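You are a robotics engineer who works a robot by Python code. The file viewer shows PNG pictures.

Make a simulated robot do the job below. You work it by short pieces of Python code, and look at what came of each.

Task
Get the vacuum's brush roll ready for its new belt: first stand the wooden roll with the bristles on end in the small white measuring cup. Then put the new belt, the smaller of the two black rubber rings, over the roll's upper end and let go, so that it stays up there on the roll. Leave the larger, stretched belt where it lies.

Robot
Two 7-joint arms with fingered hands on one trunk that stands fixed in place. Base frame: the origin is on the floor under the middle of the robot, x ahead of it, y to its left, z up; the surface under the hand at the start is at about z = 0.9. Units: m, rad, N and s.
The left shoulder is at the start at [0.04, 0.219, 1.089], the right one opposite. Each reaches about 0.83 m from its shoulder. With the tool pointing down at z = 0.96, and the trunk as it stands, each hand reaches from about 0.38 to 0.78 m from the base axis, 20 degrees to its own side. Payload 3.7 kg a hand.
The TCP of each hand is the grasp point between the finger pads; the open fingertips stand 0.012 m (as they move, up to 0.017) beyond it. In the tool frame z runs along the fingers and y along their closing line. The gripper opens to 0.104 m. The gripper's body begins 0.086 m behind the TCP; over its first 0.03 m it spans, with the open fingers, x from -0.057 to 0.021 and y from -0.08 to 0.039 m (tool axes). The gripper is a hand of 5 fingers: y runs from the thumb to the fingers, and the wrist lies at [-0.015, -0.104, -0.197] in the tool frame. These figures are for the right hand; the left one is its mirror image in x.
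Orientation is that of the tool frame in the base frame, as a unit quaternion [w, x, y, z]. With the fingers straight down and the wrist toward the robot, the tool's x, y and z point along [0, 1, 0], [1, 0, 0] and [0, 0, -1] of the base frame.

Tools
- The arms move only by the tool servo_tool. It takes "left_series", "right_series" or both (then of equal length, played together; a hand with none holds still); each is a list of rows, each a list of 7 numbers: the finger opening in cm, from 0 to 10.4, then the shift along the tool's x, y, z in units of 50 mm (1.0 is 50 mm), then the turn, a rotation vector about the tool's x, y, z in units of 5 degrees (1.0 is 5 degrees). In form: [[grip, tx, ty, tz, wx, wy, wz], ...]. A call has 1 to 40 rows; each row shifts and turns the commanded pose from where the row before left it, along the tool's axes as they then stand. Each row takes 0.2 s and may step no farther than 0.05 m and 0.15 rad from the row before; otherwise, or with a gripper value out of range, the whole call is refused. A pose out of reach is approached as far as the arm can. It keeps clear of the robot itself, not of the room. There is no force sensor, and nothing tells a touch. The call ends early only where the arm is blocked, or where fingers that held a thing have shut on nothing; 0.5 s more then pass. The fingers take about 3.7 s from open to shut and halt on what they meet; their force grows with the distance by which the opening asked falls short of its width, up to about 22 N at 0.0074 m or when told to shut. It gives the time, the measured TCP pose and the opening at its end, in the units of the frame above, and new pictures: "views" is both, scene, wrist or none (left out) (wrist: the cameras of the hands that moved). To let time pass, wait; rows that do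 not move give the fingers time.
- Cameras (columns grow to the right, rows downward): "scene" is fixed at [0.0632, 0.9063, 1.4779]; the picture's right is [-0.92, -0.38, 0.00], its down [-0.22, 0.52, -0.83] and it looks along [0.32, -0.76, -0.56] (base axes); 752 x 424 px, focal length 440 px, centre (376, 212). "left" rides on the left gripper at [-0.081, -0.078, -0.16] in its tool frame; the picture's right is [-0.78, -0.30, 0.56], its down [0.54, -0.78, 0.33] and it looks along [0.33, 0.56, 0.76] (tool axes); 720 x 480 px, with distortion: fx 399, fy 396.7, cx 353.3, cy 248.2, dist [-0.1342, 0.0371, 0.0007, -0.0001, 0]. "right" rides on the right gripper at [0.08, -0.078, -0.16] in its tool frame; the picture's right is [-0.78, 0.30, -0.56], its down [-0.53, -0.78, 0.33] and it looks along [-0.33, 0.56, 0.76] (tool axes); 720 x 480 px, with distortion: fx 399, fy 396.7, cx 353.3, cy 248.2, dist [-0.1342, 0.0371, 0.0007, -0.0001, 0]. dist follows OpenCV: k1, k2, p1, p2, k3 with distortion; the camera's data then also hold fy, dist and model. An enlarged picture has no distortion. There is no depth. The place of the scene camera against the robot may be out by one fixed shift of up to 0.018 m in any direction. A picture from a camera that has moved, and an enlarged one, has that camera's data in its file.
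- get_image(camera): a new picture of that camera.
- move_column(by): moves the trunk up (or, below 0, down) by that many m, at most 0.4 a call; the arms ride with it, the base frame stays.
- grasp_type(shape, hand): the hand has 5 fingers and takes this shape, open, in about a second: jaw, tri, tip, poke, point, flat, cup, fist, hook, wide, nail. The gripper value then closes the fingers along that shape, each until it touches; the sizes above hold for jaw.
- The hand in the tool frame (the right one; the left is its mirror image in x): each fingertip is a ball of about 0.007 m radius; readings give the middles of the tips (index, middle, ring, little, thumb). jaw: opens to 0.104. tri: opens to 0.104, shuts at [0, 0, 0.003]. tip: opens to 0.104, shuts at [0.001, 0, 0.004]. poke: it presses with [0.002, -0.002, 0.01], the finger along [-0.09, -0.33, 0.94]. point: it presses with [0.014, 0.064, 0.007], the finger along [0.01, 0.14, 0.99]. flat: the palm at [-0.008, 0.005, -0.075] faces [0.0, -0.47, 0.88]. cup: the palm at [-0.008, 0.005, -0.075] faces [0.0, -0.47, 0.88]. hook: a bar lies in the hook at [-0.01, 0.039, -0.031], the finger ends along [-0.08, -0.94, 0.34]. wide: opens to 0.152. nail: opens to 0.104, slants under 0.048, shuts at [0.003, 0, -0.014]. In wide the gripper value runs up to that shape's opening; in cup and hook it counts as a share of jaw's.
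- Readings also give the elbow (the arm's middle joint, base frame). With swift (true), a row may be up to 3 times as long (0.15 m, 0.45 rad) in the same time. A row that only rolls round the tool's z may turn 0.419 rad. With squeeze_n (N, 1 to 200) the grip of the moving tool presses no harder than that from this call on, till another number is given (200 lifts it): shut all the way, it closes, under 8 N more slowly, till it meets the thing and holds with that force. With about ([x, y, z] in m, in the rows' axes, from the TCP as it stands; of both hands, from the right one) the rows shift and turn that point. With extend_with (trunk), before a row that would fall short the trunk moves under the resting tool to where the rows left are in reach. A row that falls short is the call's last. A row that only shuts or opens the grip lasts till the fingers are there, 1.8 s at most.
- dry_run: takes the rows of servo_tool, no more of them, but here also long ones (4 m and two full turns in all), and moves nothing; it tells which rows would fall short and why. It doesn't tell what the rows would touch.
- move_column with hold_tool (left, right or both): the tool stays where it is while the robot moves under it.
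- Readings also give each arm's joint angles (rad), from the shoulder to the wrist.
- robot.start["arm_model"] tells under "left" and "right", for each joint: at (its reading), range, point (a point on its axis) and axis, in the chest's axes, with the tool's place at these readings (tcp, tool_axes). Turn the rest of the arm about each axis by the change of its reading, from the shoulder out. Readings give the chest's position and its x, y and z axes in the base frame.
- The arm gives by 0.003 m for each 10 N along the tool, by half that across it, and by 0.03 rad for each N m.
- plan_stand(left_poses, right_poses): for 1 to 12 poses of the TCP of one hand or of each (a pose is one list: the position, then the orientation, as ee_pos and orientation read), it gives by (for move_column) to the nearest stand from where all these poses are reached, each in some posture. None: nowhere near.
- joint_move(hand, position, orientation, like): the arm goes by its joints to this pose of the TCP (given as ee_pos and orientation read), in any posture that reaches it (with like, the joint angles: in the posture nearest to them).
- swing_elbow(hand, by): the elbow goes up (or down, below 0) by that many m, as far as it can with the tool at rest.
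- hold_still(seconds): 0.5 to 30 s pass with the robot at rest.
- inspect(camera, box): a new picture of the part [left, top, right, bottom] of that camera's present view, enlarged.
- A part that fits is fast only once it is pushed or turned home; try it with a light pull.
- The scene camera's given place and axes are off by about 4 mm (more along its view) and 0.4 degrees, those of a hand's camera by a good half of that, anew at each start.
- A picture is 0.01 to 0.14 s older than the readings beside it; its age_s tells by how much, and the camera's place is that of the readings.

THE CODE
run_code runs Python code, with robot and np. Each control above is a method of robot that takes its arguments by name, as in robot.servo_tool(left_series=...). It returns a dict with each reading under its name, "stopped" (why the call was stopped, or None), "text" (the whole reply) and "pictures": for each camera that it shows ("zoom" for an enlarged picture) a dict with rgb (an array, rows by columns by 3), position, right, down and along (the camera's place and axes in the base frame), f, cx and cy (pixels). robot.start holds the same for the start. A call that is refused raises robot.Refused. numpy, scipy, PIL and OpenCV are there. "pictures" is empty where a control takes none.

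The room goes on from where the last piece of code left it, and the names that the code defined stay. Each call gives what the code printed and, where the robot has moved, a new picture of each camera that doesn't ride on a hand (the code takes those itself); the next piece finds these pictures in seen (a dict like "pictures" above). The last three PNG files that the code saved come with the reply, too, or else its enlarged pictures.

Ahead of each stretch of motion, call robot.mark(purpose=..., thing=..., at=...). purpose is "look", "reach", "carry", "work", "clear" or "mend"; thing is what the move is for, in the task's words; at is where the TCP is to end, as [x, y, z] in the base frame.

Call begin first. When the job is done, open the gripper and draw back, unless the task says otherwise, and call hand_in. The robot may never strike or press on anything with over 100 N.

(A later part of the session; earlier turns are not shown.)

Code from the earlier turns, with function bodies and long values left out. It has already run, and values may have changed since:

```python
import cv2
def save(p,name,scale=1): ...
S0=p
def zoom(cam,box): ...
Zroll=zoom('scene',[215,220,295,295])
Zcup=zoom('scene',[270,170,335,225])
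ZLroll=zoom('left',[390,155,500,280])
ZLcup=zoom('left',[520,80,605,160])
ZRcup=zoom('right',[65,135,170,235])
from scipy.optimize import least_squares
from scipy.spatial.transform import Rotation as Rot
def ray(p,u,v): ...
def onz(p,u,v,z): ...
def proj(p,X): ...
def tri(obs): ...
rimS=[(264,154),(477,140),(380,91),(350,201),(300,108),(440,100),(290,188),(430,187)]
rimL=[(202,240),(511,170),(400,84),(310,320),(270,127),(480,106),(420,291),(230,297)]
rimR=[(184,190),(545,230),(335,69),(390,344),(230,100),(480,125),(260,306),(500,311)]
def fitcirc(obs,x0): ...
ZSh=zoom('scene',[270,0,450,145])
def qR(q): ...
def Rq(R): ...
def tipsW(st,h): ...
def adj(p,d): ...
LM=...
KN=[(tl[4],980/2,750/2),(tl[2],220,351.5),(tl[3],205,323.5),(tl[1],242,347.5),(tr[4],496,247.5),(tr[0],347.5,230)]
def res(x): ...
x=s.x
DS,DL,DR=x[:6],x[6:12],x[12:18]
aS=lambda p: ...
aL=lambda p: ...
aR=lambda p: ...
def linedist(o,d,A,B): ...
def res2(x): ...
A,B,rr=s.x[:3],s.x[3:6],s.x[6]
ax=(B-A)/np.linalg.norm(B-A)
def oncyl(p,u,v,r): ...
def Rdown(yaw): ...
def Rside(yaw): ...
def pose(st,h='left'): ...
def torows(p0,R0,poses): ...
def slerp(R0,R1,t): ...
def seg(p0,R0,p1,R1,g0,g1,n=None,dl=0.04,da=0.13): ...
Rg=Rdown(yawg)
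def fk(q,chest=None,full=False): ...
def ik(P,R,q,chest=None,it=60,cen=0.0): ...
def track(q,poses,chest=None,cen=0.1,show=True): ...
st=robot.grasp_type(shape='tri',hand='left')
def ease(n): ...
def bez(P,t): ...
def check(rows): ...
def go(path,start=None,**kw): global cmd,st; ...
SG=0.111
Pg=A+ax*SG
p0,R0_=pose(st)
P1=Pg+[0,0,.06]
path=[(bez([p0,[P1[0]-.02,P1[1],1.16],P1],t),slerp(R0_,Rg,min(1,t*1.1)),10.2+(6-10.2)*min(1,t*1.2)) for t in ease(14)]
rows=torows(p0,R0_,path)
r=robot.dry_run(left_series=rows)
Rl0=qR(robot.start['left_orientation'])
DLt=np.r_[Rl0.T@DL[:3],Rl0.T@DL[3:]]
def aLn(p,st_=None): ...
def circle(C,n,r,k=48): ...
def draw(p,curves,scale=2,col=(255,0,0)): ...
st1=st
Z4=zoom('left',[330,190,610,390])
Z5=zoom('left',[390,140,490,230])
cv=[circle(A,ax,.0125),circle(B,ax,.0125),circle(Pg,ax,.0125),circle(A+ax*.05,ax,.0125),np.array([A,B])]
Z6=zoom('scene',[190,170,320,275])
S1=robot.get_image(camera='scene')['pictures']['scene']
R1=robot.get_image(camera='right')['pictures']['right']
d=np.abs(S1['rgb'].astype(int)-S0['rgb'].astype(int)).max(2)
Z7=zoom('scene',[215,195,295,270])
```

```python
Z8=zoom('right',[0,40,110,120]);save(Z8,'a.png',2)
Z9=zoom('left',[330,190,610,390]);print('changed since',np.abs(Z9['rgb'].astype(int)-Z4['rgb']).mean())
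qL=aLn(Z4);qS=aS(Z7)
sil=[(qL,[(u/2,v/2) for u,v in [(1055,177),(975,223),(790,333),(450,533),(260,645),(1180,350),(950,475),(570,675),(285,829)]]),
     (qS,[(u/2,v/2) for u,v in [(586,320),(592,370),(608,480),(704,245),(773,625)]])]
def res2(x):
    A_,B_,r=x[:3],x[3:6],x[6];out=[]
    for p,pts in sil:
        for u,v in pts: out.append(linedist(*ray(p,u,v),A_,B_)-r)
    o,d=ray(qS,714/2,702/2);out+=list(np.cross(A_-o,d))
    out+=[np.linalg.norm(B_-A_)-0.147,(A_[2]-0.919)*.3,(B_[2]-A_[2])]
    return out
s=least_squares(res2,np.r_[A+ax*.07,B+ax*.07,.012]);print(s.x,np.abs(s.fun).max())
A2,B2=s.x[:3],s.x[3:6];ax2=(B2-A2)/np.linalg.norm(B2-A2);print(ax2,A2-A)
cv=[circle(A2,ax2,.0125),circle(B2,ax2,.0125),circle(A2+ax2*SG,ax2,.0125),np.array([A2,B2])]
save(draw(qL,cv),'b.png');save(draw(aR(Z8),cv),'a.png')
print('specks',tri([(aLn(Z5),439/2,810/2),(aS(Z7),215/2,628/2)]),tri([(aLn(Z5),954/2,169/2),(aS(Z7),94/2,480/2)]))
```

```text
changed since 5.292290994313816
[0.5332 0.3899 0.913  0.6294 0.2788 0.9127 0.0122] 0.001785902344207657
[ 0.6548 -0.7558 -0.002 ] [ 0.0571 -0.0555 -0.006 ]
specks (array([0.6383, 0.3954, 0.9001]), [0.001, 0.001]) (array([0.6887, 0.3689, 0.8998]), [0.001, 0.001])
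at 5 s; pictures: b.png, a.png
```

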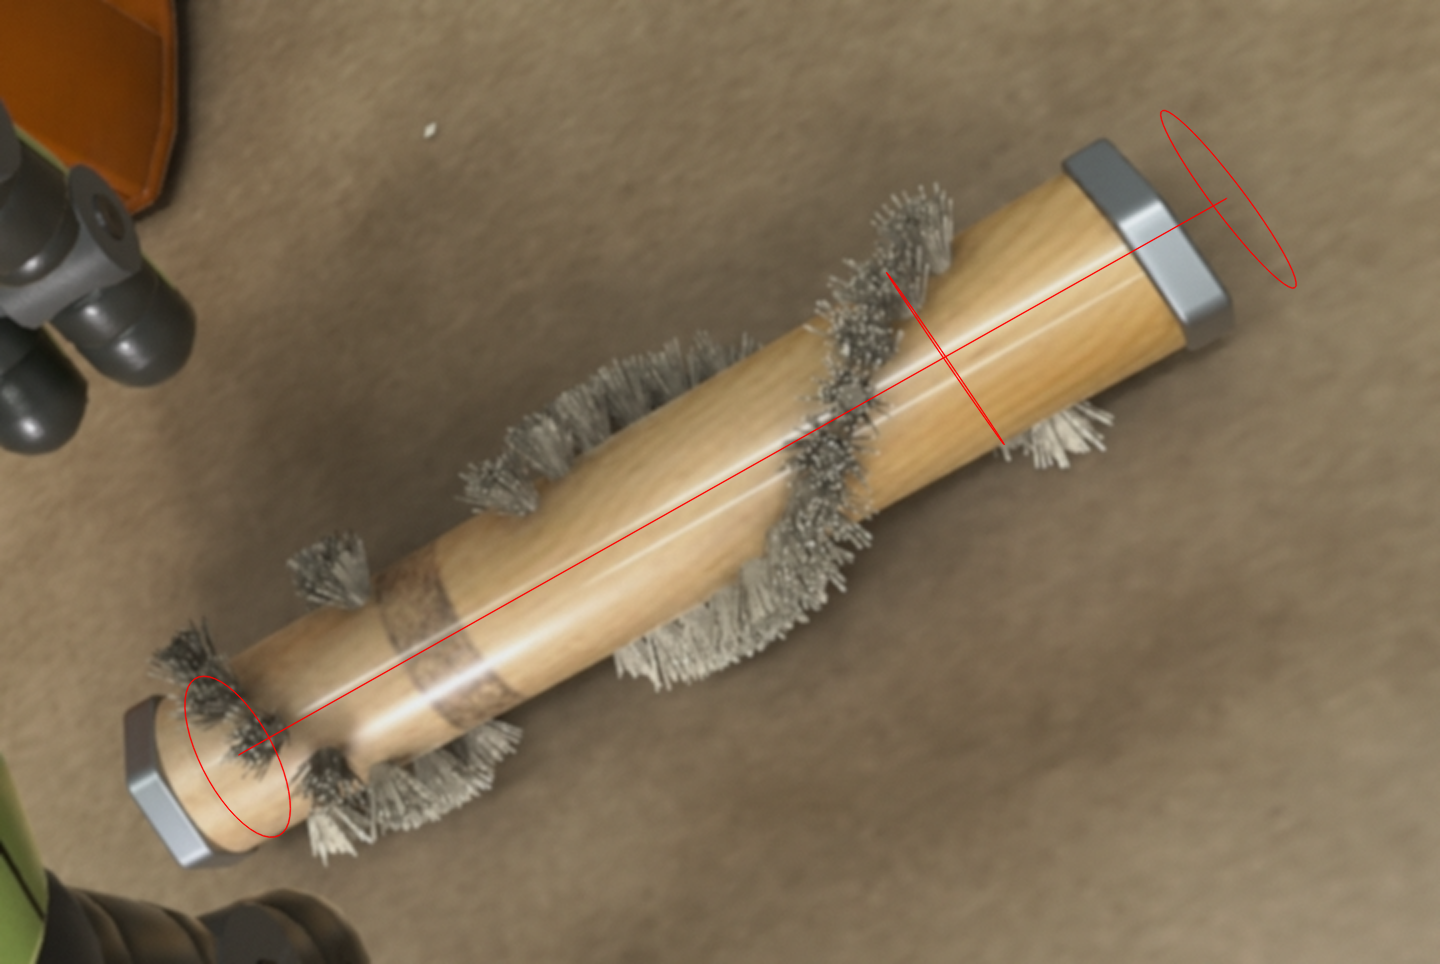

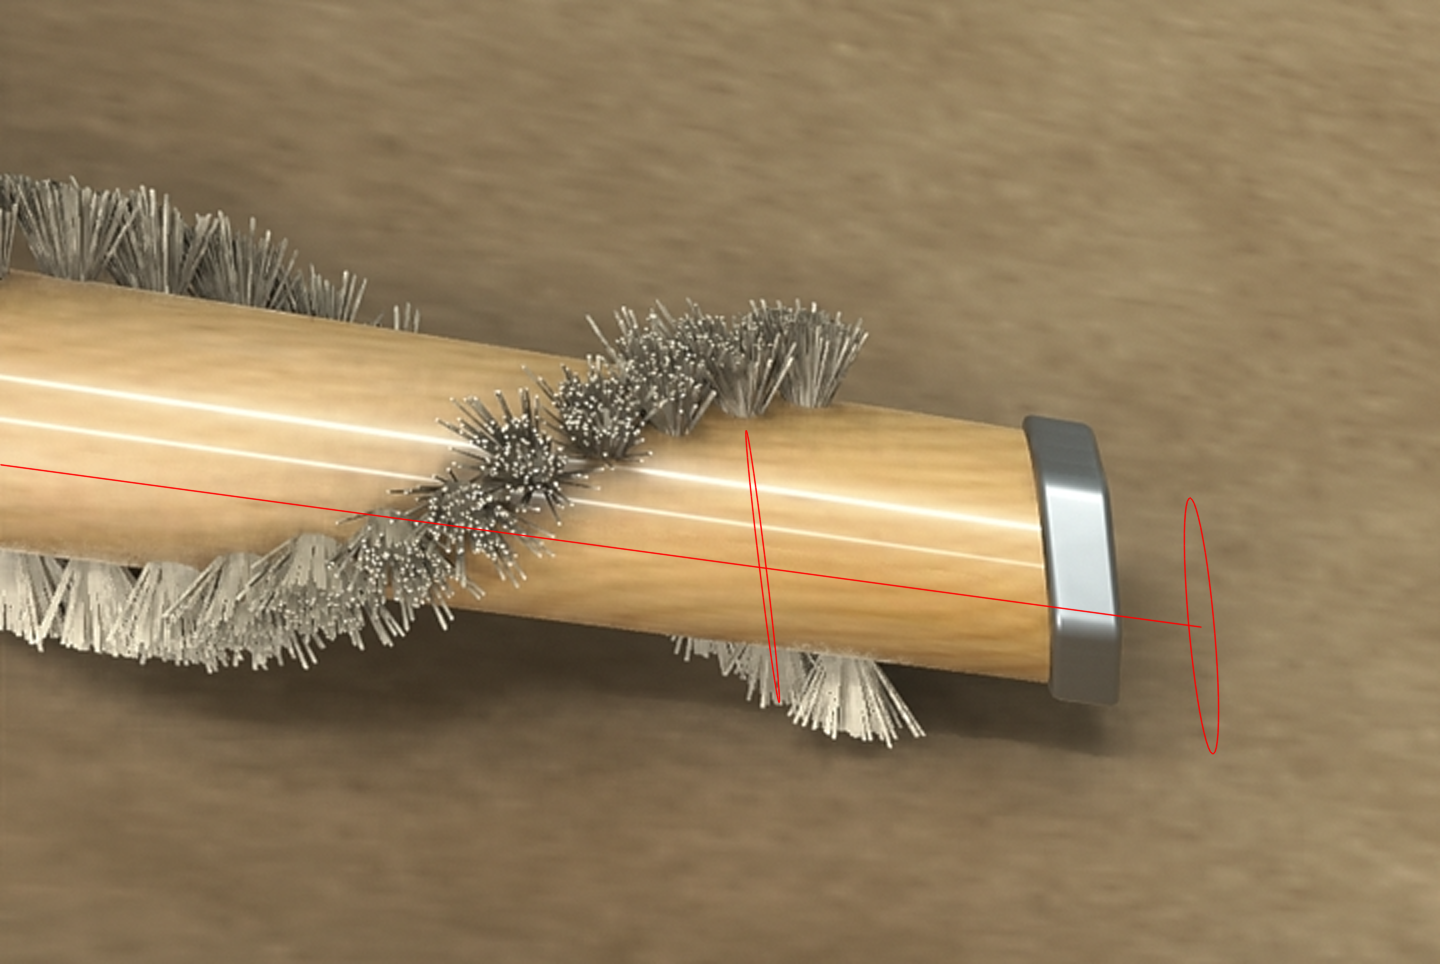

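```python
Rl1=pose(st1)[1]
h=lambda pts:[(u/2,v/2) for u,v in pts]
LM2=[list(l) for l in LM]
LM2[6]=([('S',Zroll,107,173),('L',ZLroll,240,72),('L1',Z5,439/2,810/2)],0.0005)
LM2.append(([('S',Zroll,47,99),('L1',Z5,954/2,169/2)],0.0005))
tl1=tipsW(st1,'left')
KN2=[(ZSh,X,u,v) for X,u,v in KN]+[(Z7,tl1[1],455/2,381/2),(Z7,tl1[4],902/2,264/2),(Z7,tl1[3],688/2,92/2)]
SIL=[('L1',Z4,h([(1055,177),(975,223),(790,333),(450,533),(260,645),(1180,350),(950,475),(570,675),(285,829)])),
     ('S',Z7,h([(586,320),(592,370),(608,480),(704,245),(773,625)])),
     ('R1',Z8,h([(20,272),(480,342),(1020,429),(20,551),(600,624),(1045,682)]))]
ENDS=[('S',Z7,'A',714/2,702/2),('L1',Z4,'B',1171/2,232/2),('R1',Z8,'B',1103/2,564/2)]
def res(x):
    DLt_=np.r_[Rl0.T@x[6:9],Rl0.T@x[9:12]]
    D={'S':x[0:6],'L':x[6:12],'R':x[12:18],'L1':np.r_[Rl1@DLt_[:3],Rl1@DLt_[3:]]+x[23:29],'R1':x[12:18]+x[29:35]}
    zt=x[18];cup=x[19:23];A_,B_,rr_=x[35:38],x[38:41],x[41];P=x[42:].reshape(-1,3)
    r=list(x[0:3]/0.010)+list(x[3:6]/0.005)+list(x[6:9]/0.0025)+list(x[9:12]/0.004)+list(x[12:15]/0.0025)+list(x[15:18]/0.004)+[(zt-0.9)/0.01]
    r+=list(x[23:26]/.001)+list(x[26:29]/.003)+list(x[29:32]/.0005)+list(x[32:35]/.002)
    for (obs,hh),X in zip(LM2,P):
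        for c,p,u,v in obs: r+=list((proj(adj(p,D[c]),X)[0]-[u,v])/p['f']/0.0008)
        if hh is not None: r.append((X[2]-zt-hh)/0.001)
    for p,X,u,v in KN2: r+=list((proj(adj(p,D['S']),X)[0]-[u,v])/p['f']/0.002)
    for c,p,pts in [('L',ZLcup,rimL),('R',ZRcup,rimR),('S',Zcup,rimS)]:
        q=adj(p,D[c])
        for u,v in pts: r.append((np.linalg.norm(onz(q,u,v,cup[2])[:2]-cup[:2])-cup[3])/0.001)
    for c,p,pts in SIL:
        q=adj(p,D[c])
        for u,v in pts: r.append((linedist(*ray(q,u,v),A_,B_)-rr_)/0.0005)
    for c,p,e,u,v in ENDS:
        o,d=ray(adj(p,D[c]),u,v);r+=list(np.cross((A_ if e=='A' else B_)-o,d)/0.0005)
    r+=[(A_[2]-P[9][2])/0.0005,(A_[2]-B_[2])/0.001]
    return np.array(r)
x0=np.r_[x[:23],np.zeros(12),A2,B2,.012,x[23:],.6887,.3689,.9]
s=least_squares(res,x0,x_scale=0.01);X=s.x
print(s.cost,X[:6],X[6:12],X[12:18],'zt',X[18],'cup',X[19:23],X[23:35],'roll',X[35:42],np.linalg.norm(X[35:38]-X[38:41]),sep='\n')
sd=np.sqrt(np.diag(np.linalg.inv(s.jac.T@s.jac)));print(sd[18:23],sd[35:42])
```

```text
12.741420840275605
[-0.0015  0.003  -0.006  -0.0027  0.0058 -0.0047]
[-0.0011 -0.0025  0.0009 -0.0077 -0.0001 -0.0025]
[ 0.0028  0.0025 -0.0033  0.0012 -0.0003  0.001 ]
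zt
0.900573415181434
cup
[0.5343 0.1852 0.9562 0.0309]
[ 0.0005  0.0003 -0.      0.0002 -0.0008 -0.0001  0.     -0.0002 -0.0001
 -0.0015  0.     -0.0009]
roll
[0.5276 0.3941 0.9202 0.6235 0.2832 0.9201 0.0118]
0.14662615736478046
[0.0016 0.0013 0.0016 0.0014 0.0002] [0.0016 0.0016 0.0018 0.0015 0.0015 0.0019 0.0001]
at 5 s; pictures: none, as the robot has not moved
```

```python
DS=X[:6];DL=X[6:12];DR=X[12:18]+X[29:35];DLt=np.r_[Rl0.T@DL[:3],Rl0.T@DL[3:]]
ZT=0.9003;CUP=X[19:21].copy();A,B=X[35:38].copy(),X[38:41].copy();ax=(B-A)/np.linalg.norm(B-A);LEN=0.1466
side=np.cross([0,0,1],ax);yawg=np.degrees(np.arctan2(side[1],side[0]));Rg=Rdown(yawg)
Pg=A+ax*SG;Pg[2]=0.9215;print(Pg,yawg)
p0,R0_=cmd
path=[(bez([p0,[Pg[0],Pg[1],.98],[Pg[0],Pg[1],.97],Pg],t),slerp(R0_,Rg,t),6-0.6*t) for t in ease(8)]
rows=torows(p0,R0_,path);r=robot.dry_run(left_series=rows);print(r['text'])
if 'every row' in r['text']:
    robot.mark(purpose='reach',thing='wooden brush roll',at=[float(v) for v in Pg])
    go(path,start=cmd,views='wrist');save(st['pictures']['left'],'a.png',1.5)
    Z10=zoom('scene',[205,180,295,270]);save(draw(aS(Z10),[circle(A,ax,.0125)]),'b.png')
    Z11=zoom('right',[0,10,140,150]);save(draw(aR(Z11),[circle(B,ax,.0125)]+[circle(t,Z11['along'],.007) for t in tipsW(st,'left')]),'c.png')
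```

```text
[0.6002 0.3101 0.9215] 40.85128987442041
every row is in reach
left fingertips at the last pose, as now bent (base frame): [[0.633, 0.328, 0.918], [0.622, 0.341, 0.918], [0.578, 0.324, 0.977], [0.569, 0.332, 0.983], [0.571, 0.285, 0.919]]
n 8 max step 0.01911692612077578 0.0006147839343715327
stopped None | pos [0.6007 0.3092 0.9214] err [ 0.0005 -0.0009 -0.0001] rot err deg [0.3038 0.1131 0.2229]
grip 0.0535 [[-0.0077, 0.034, 0.0034], [0.0093, 0.034, 0.004], [0.025, -0.0068, -0.0554], [0.0358, -0.0078, -0.0604], [0.0001, -0.0348, 0.0035]] 
q [-0.983, 2.543, 0.721, 1.51, 1.405, -1.1, 1.614] elbow [0.275, 0.387, 1.2249] chest [0.0027, 0.0012, 1.0894] t 6.9
at 7 s; pictures: scene, a.png, b.png, c.png
```

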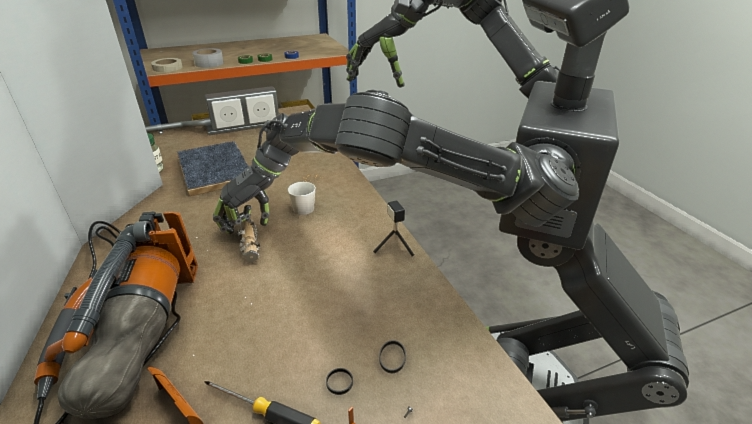

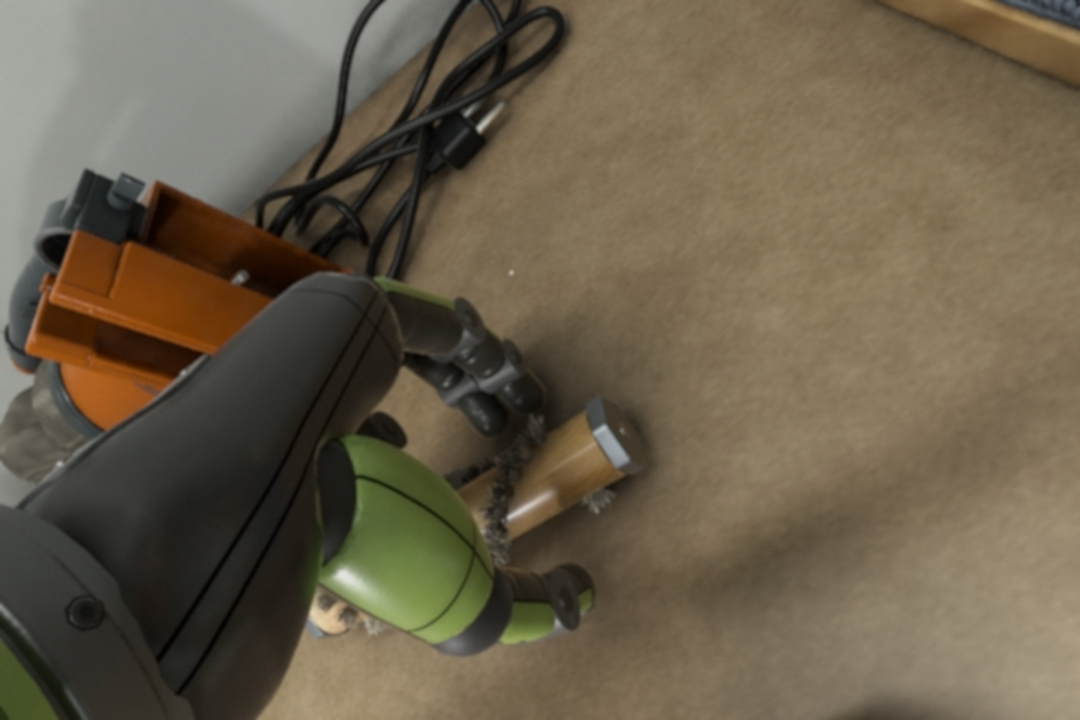

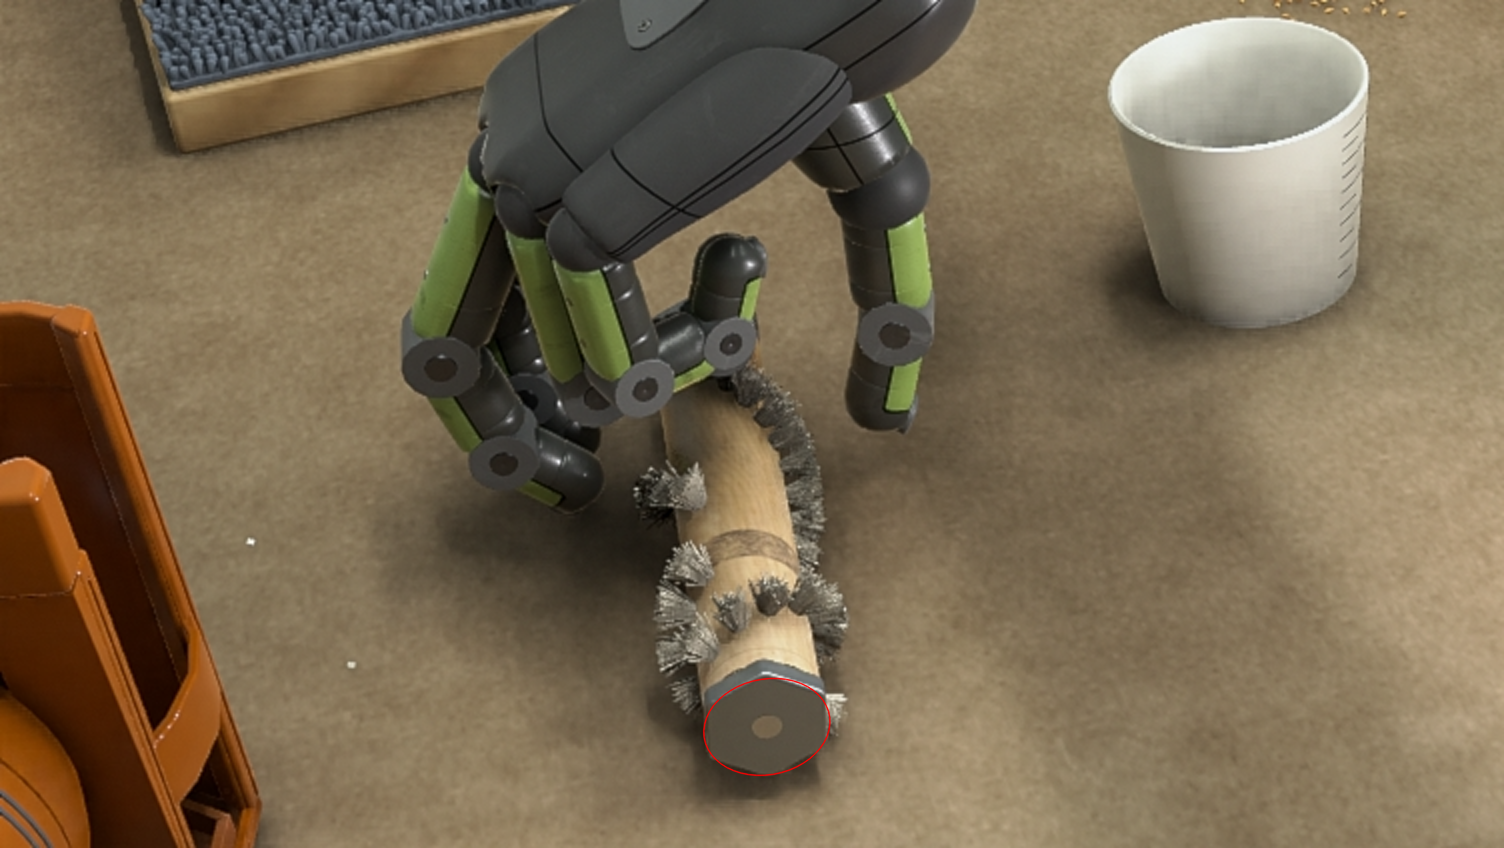

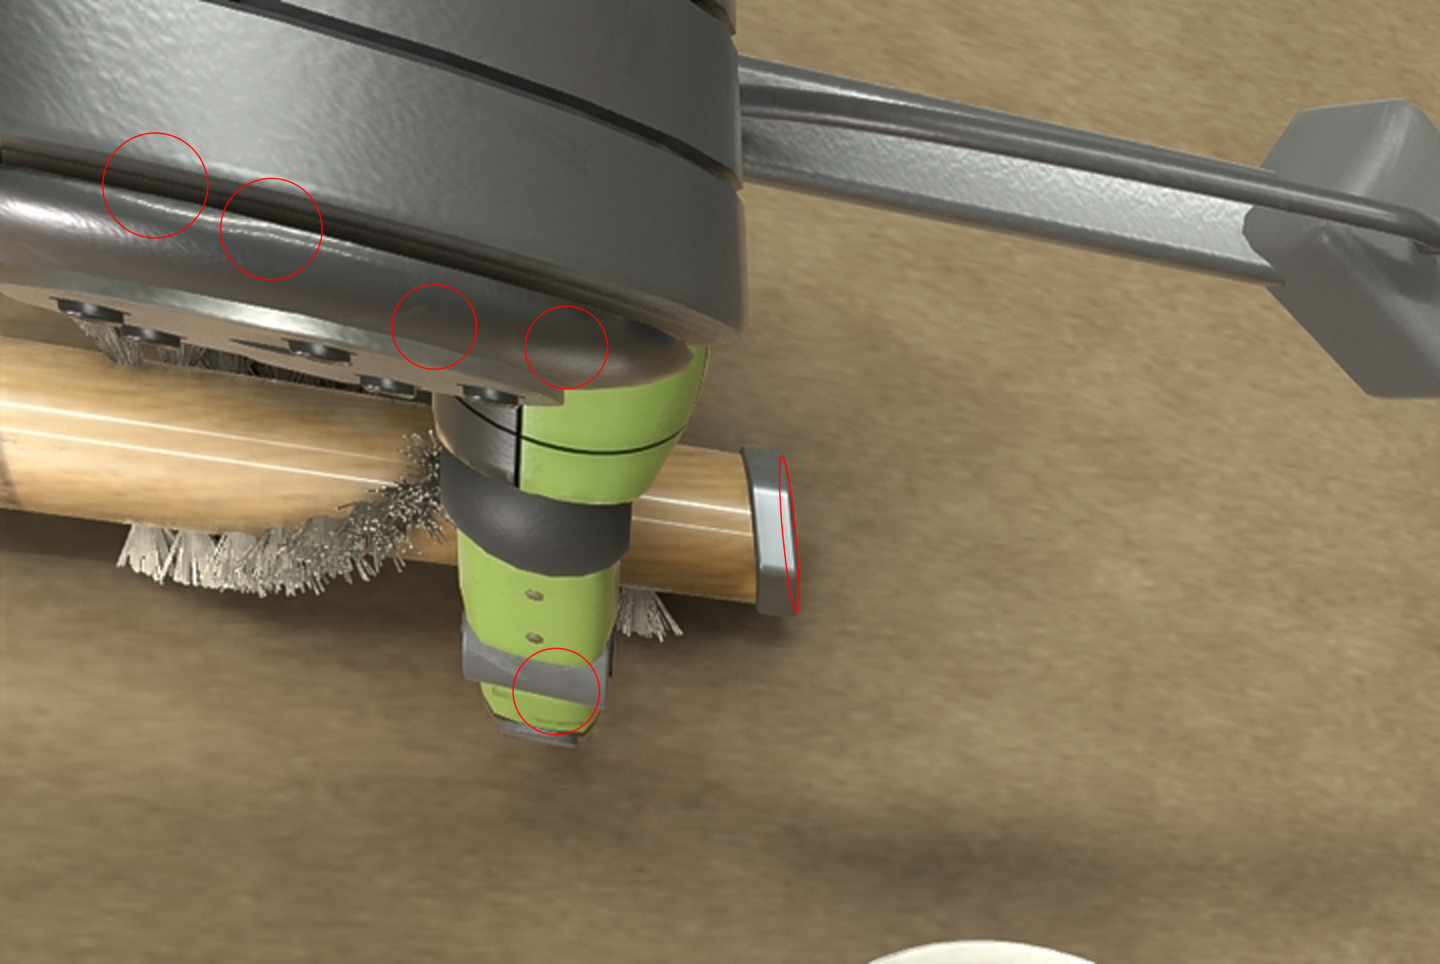

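```python
Zpre=zoom('left',[250,200,490,440]);stpre=st
robot.mark(purpose='reach',thing='wooden brush roll',at=[float(v) for v in Pg])
go([(Pg,Rg,0)],start=cmd,views='wrist',squeeze_n=15)
Zg=zoom('left',[250,200,490,440]);save(draw(aLn(Zg),[circle(B,ax,.0125),np.array([A,B])]),'a.png')
Z10=zoom('scene',[205,180,295,270]);save(draw(aS(Z10),[circle(A,ax,.0125)]),'b.png')
```

```text
n 1 max step 0.0 5.679447960408432e-18
stopped None | pos [0.6008 0.3076 0.9215] err [ 0.0006 -0.0025  0.    ] rot err deg [ 0.3515  0.2174 -0.0333]
grip 0.0172 [[-0.0096, 0.0141, 0.0047], [0.0092, 0.0159, 0.0053], [0.0256, -0.0062, -0.0617], [0.036, -0.0066, -0.0661], [-0.0001, -0.019, 0.0024]] 
q [-0.983, 2.543, 0.721, 1.513, 1.405, -1.101, 1.616] elbow [0.2712, 0.3857, 1.2269] chest [0.0026, 0.0012, 1.0894] t 9.0
at 9 s; pictures: scene, a.png, b.png
```

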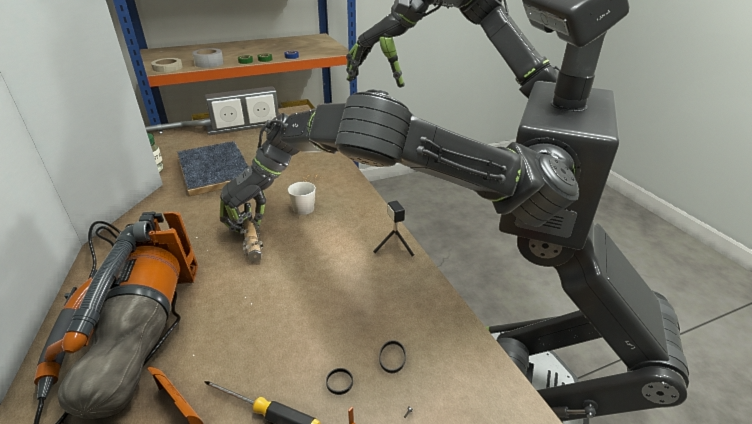

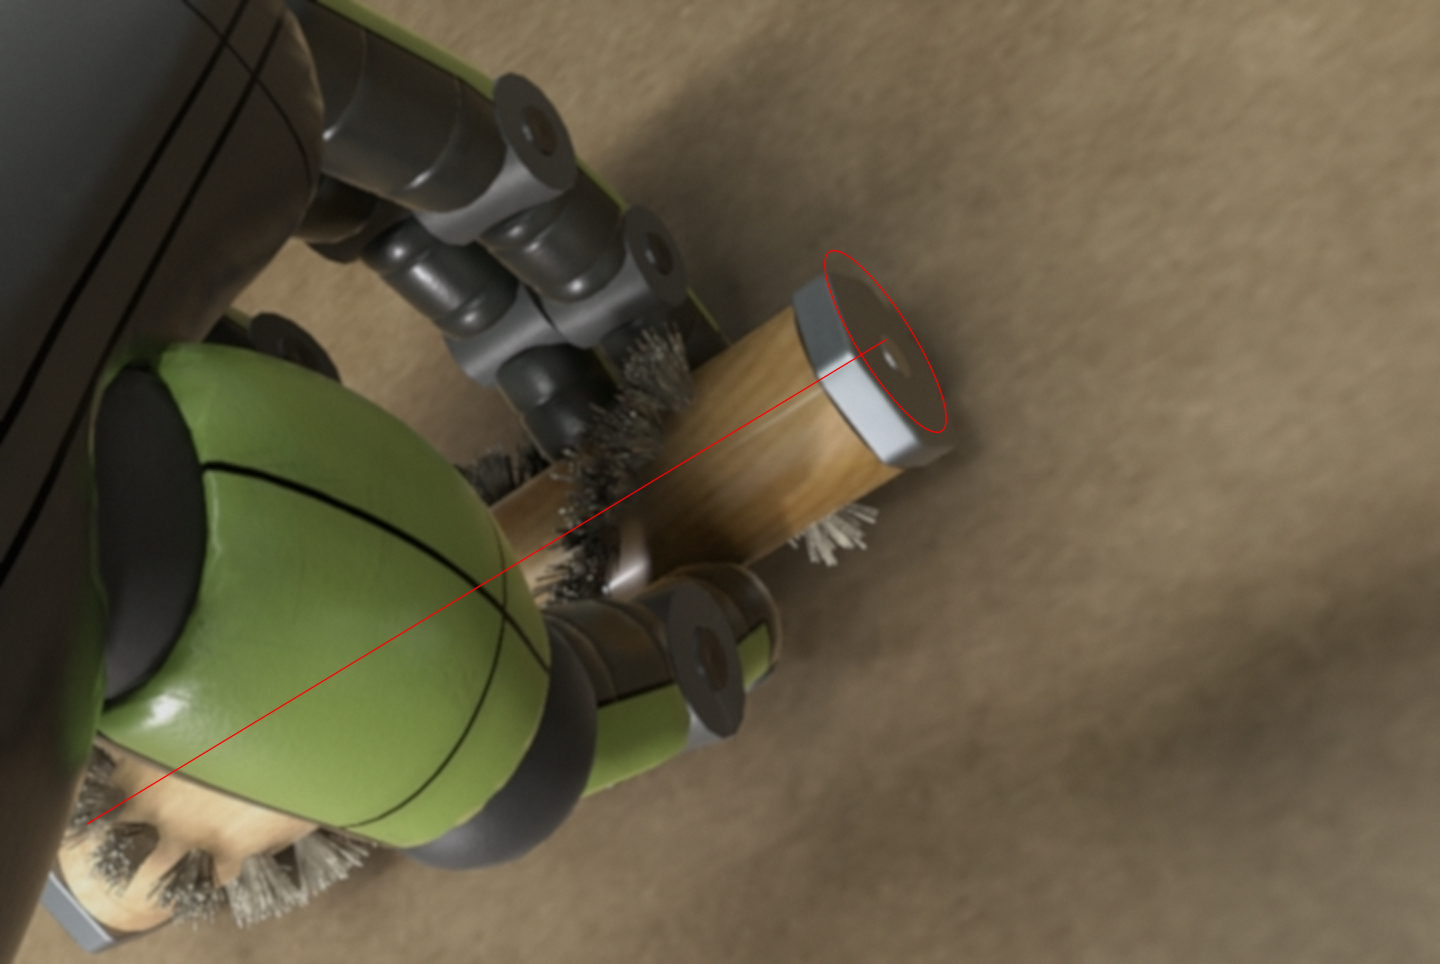

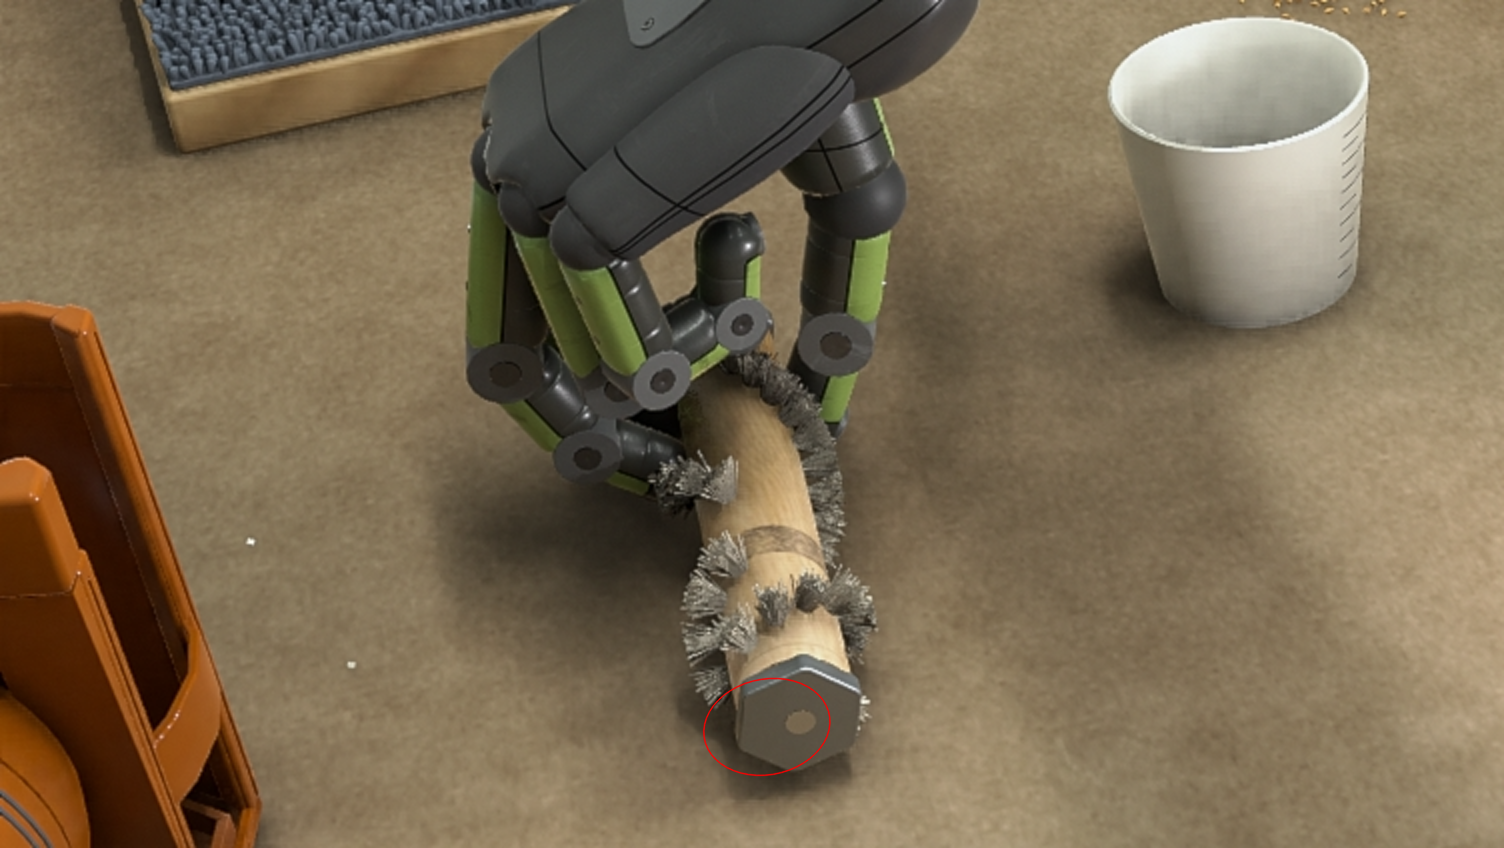

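```python
qn=np.array(st['left_joint angles']);CH=np.array(st['chest position'])
print(fk(qn)[0]-pose(st)[0])
Pl=Pg+[0,0,.06]
ql=track(qn,seg(Pg,Rg,Pl,Rg,0,0),cen=0)
cands={}
for yaw in (-85,-80,-75,-70):
    Pa=np.r_[CUP,1.088];Ra=Rside(yaw)
    qa,e=ik(Pa,Ra,np.array([-0.72,2.2,0.44,1.99,1.6,0.5,1.6]),cen=0.05);print(yaw,qa,e)
    path=[]
    for t in ease(18):
        p,R=fk(ql+(qa-ql)*t);U,_,V=np.linalg.svd(R);R=U@V
        path.append((p+[0,0,0.03*np.sin(np.pi*t)],R,0))
    path[-1]=(Pa,Ra,0)
    cands[yaw]=path
    rows=torows(Pg,Rg,seg(Pg,Rg,Pl,Rg,0,0,n=4)+path);check(rows);print(robot.dry_run(left_series=rows)['text'][:260])
    if yaw==-75:
        for p,R,g in path: print(p,p+R[:,0]*.111)
```

```text
[-0.0007 -0.0002  0.0043]
[-0.89  2.53  0.76  1.48  1.5  -1.17  1.5 ] 0.0 elbow [0.2603 0.3888 1.2471] wrist [0.5114 0.2532 1.1787]
-85 [-0.7315  2.1628  0.3604  1.8397  1.2988  0.621   2.0956] 4.600432749038024e-06
n 22 max step 0.015990381190383037 0.11741101254414922
left hand would fall short: row 20, 21, 22 (row 20: joint 1, 5 at its end (1 is at the shoulder); short by 0.013 m and 0.087 rad; another posture of the arm reaches the last pose; with extend_with the robot looks for a place from which the rows are in reach)
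l
-80 [-0.7214  2.1062  0.3986  1.9207  1.481   0.5158  1.8899] 1.4073673466031321e-06
n 22 max step 0.015061323495751676 0.11518752754776505
left hand would fall short: row 20, 21, 22 (row 20: joint 1, 5 at its end (1 is at the shoulder); short by 0.005 m and 0.035 rad; another posture of the arm reaches the last pose; with extend_with the robot looks for a place from which the rows are in reach)
l
-75 [-0.7058  2.0779  0.4107  1.9969  1.7627  0.4706  1.6033] 1.6576222995471074e-06
n 22 max step 0.0151347871920215 0.11454385799059186
every row is in reach
left fingertips at the last pose, as now bent (base frame): [[0.548, 0.184, 1.097], [0.55, 0.184, 1.079], [0.511, 0.241, 1.063], [0.51, 0.246, 1.052], [0.516, 0.176, 1.088]]
[0.6017 0.3054 0.9811] [0.531  0.3909 0.9766]
[0.6031 0.2991 0.9811] [0.535  0.3861 0.9708]
[0.6042 0.2912 0.9818] [0.5392 0.3794 0.9646]
[0.6047 0.2817 0.9835] [0.5432 0.3706 0.9583]
[0.6043 0.2709 0.9863] [0.5469 0.3595 0.9522]
[0.603  0.259  0.9904] [0.5499 0.3462 0.9468]
[0.6006 0.2466 0.9958] [0.5522 0.3309 0.9423]
[0.597  0.234  1.0025] [0.5535 0.314  0.9391]
[0.5924 0.2218 1.0102] [0.554  0.2961 0.9373]
[0.5869 0.2108 1.0189] [0.5535 0.2779 0.9371]
[0.5806 0.2012 1.0283] [0.5523 0.2601 0.9385]
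[0.5737 0.1935 1.0381] [0.5504 0.2433 0.9416]
[0.5665 0.188  1.048 ] [0.548  0.2282 0.9462]
[0.5592 0.1845 1.0576] [0.5453 0.2151 0.9519]
[0.552  0.1829 1.0668] [0.5423 0.2043 0.9583]
[0.5453 0.1828 1.0751] [0.5394 0.1959 0.965 ]
[0.5393 0.1838 1.0822] [0.5366 0.1896 0.9714]
[0.5343 0.1852 1.088 ] [0.5343 0.1852 0.977 ]
-70 [-0.6614  2.1054  0.3604  2.0679  2.0605  0.5243  1.3402] 4.168194439827573e-06
n 22 max step 0.016690993982039933 0.11627091477567439
left hand would fall short: row 21, 22 (row 21: joint 1, 7 at its end (1 is at the shoulder); short by 0.006 m and 0.07 rad; another posture of the arm reaches the last pose; with extend_with the robot looks for a place from which the rows are in reach)
left f
at 9 s; pictures: scene
```

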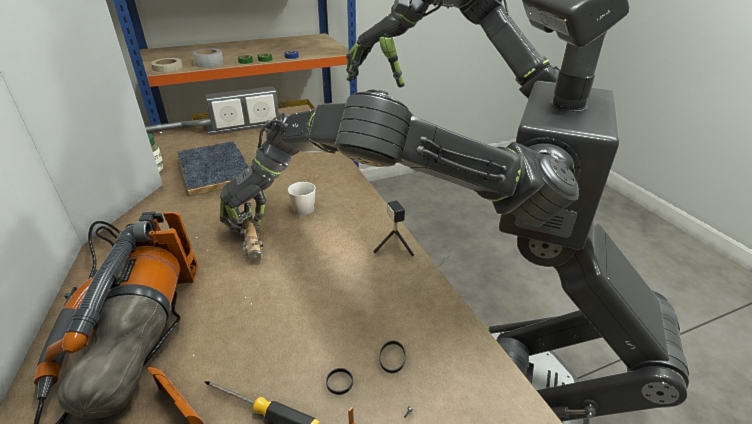

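```python
Pa=np.r_[CUP,1.095];Ra=Rside(-75)
qa,e=ik(Pa,Ra,np.array([-0.72,2.2,0.44,1.99,1.6,0.5,1.6]),cen=0.05)
Rm=cands[-75][6][1];Pm=np.array([0.585,0.262,1.085])
path=[(bez([Pg,Pg+[0,0,.06],Pg+[0,0,.12],Pm],t),slerp(Rg,Rm,max(0,(t-.25)/.75)**1.3),0) for t in ease(11)]
qm=track(qn,path,cen=0.05)
for t in np.linspace(0,1,9):
    p,R=fk(qm+(qa-qm)*t);e_=p+R[:,0]*.111;print(p,e_,np.linalg.norm(e_[:2]-CUP).round(3))
rows=torows(Pg,Rg,path);r=robot.dry_run(left_series=rows);print(r['text'][:200])
if 'every row' in r['text']:
    robot.mark(purpose='carry',thing='wooden brush roll',at=[float(CUP[0]),float(CUP[1]),1.013])
    go(path,start=cmd,views='wrist')
    Zg2=zoom('left',[250,200,490,440]);save(Zg2,'a.png',2)
    save(robot.get_image(camera='right')['pictures']['right'],'b.png',1.5)
```

```text
[-0.7   2.29  0.84  1.58  1.79 -0.9   1.29] 0.0 elbow [0.1931 0.448  1.2505] wrist [0.4561 0.3182 1.2589]
[0.585 0.262 1.085] [0.5366 0.3464 1.0315] 0.161
[0.5915 0.2492 1.0774] [0.5493 0.3291 1.0129] 0.145
[0.5939 0.236  1.0721] [0.5582 0.3097 0.9972] 0.127
[0.5923 0.223  1.0693] [0.5633 0.2888 0.9847] 0.108
[0.587  0.2109 1.0692] [0.5645 0.2668 0.976 ] 0.087
[0.5782 0.2003 1.0718] [0.562  0.2446 0.9713] 0.065
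[0.5662 0.1921 1.0772] [0.5559 0.2229 0.971 ] 0.043
[0.5514 0.1869 1.085 ] [0.5465 0.2028 0.9753] 0.021
[0.5343 0.1852 1.095 ] [0.5343 0.1852 0.984 ] 0.0
every row is in reach
left fingertips at the last pose, as now bent (base frame): [[0.601, 0.258, 1.085], [0.595, 0.273, 1.075], [0.558, 0.305, 1.127], [0.553, 0.316, 1.126], [0.568, 0.251, 1.084]]
n 11 max step 0.01949365478762842 0.08745655513476049
stopped None | pos [0.5828 0.2613 1.0851] err [-0.0022 -0.0007  0.0001] rot err deg [ 0.2836  0.1493 -0.1189]
grip 0.0162 [[-0.0096, 0.0141, 0.0047], [0.0089, 0.0149, 0.0049], [0.0249, -0.0042, -0.0659], [0.037, -0.0063, -0.07], [-0.0031, -0.0199, 0.0027]] 
q [-0.756, 2.26, 0.949, 1.581, 1.73, -0.969, 1.307] elbow [0.1973, 0.4519, 1.2364] chest [0.0022, 0.0016, 1.0894] t 12.4
at 12 s; pictures: scene, a.png, b.png
```

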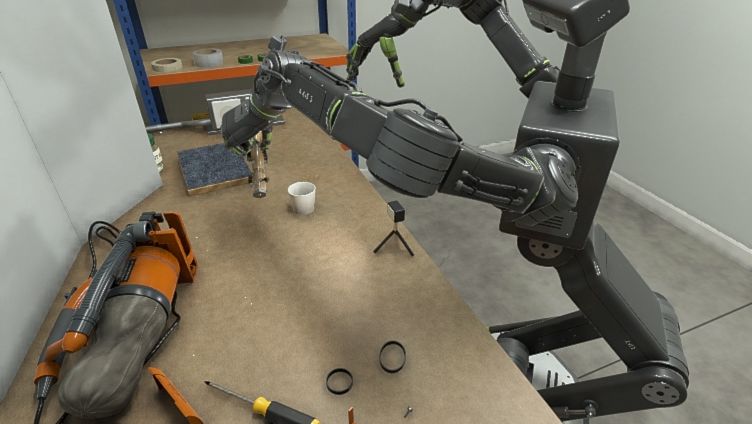

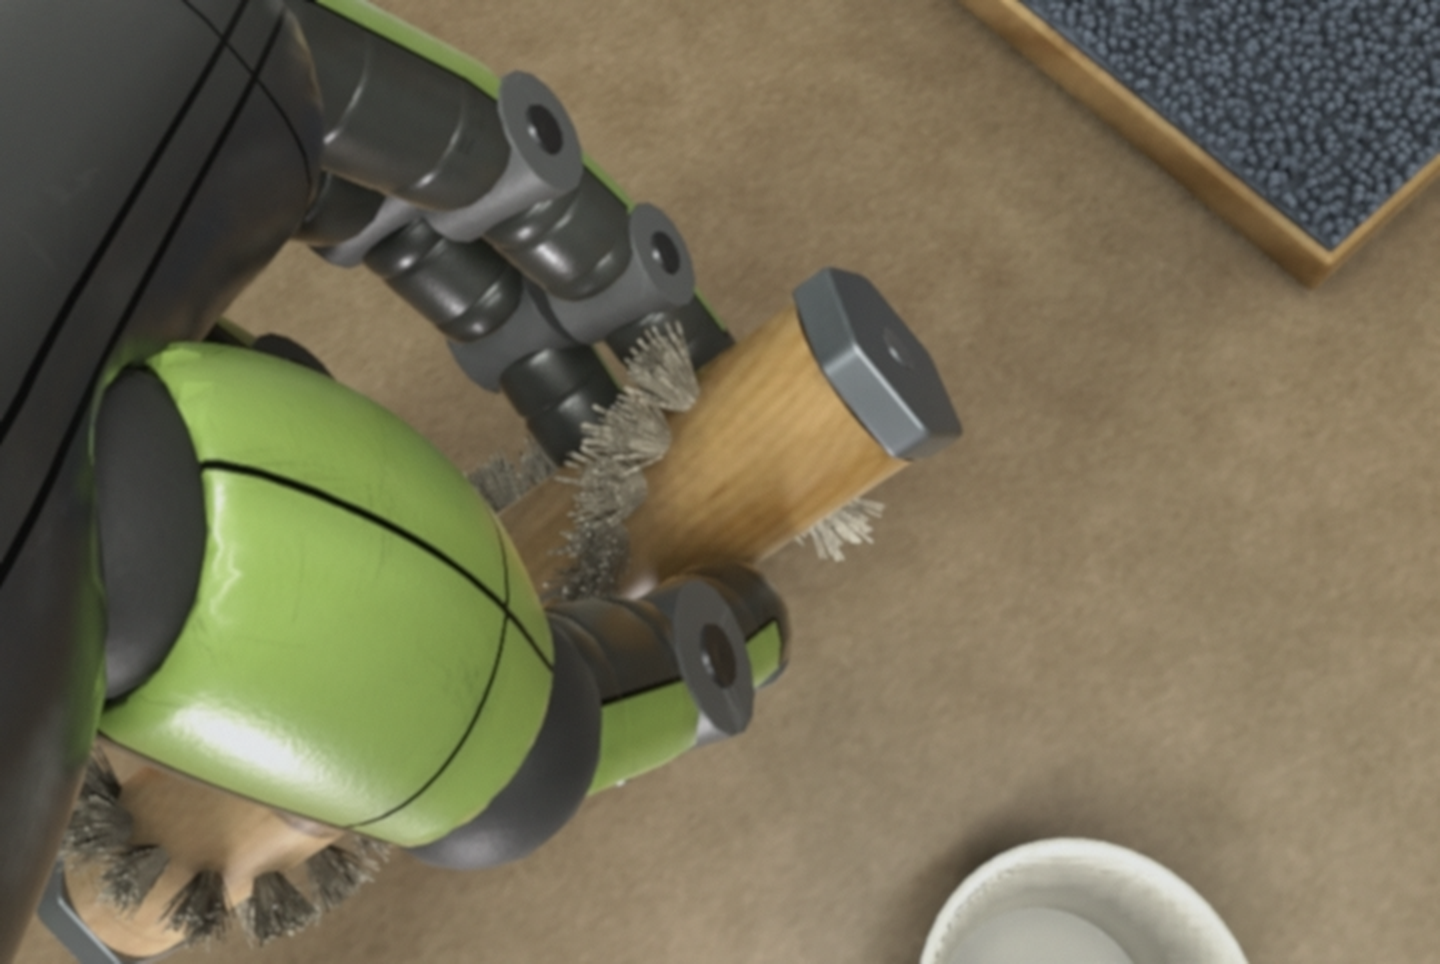

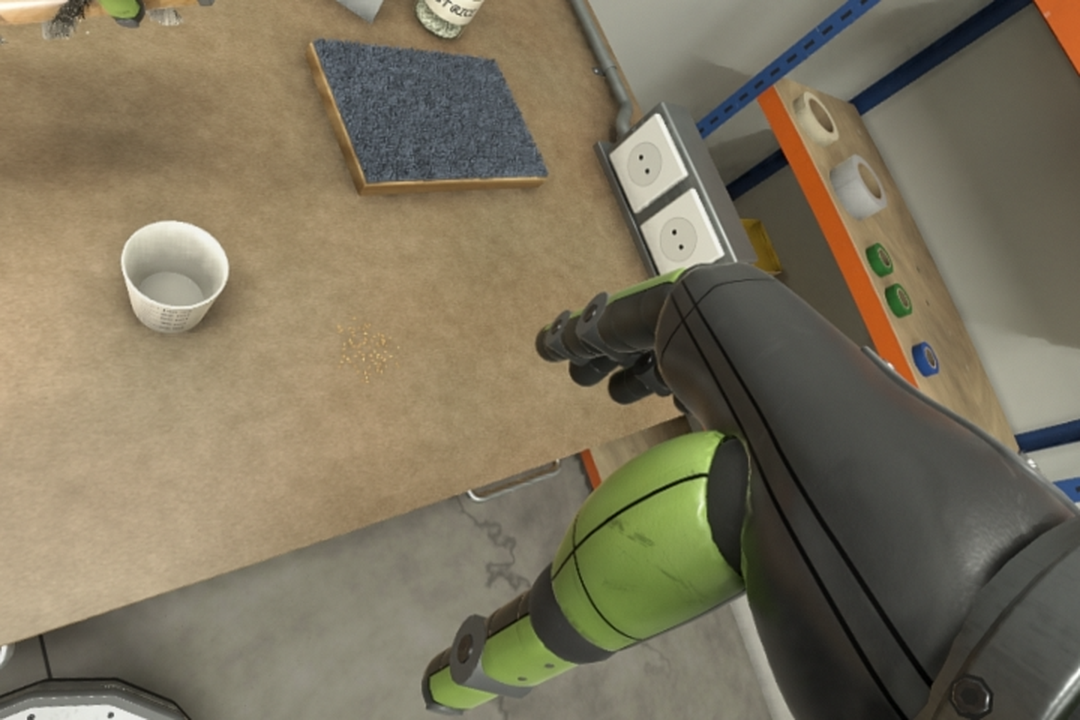

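```python
st2=st
Z12=zoom('scene',[220,115,300,205]);save(Z12,'a.png',2)
Z13=zoom('left',[180,240,450,470]);save(Z13,'b.png',2)
Z14=zoom('left',[390,390,570,480]);save(draw(aLn(Z14),[circle(np.r_[CUP,.9562],[0,0,1],.0309)]),'c.png')
```

```text
at 12 s; pictures: a.png, b.png, c.png
```

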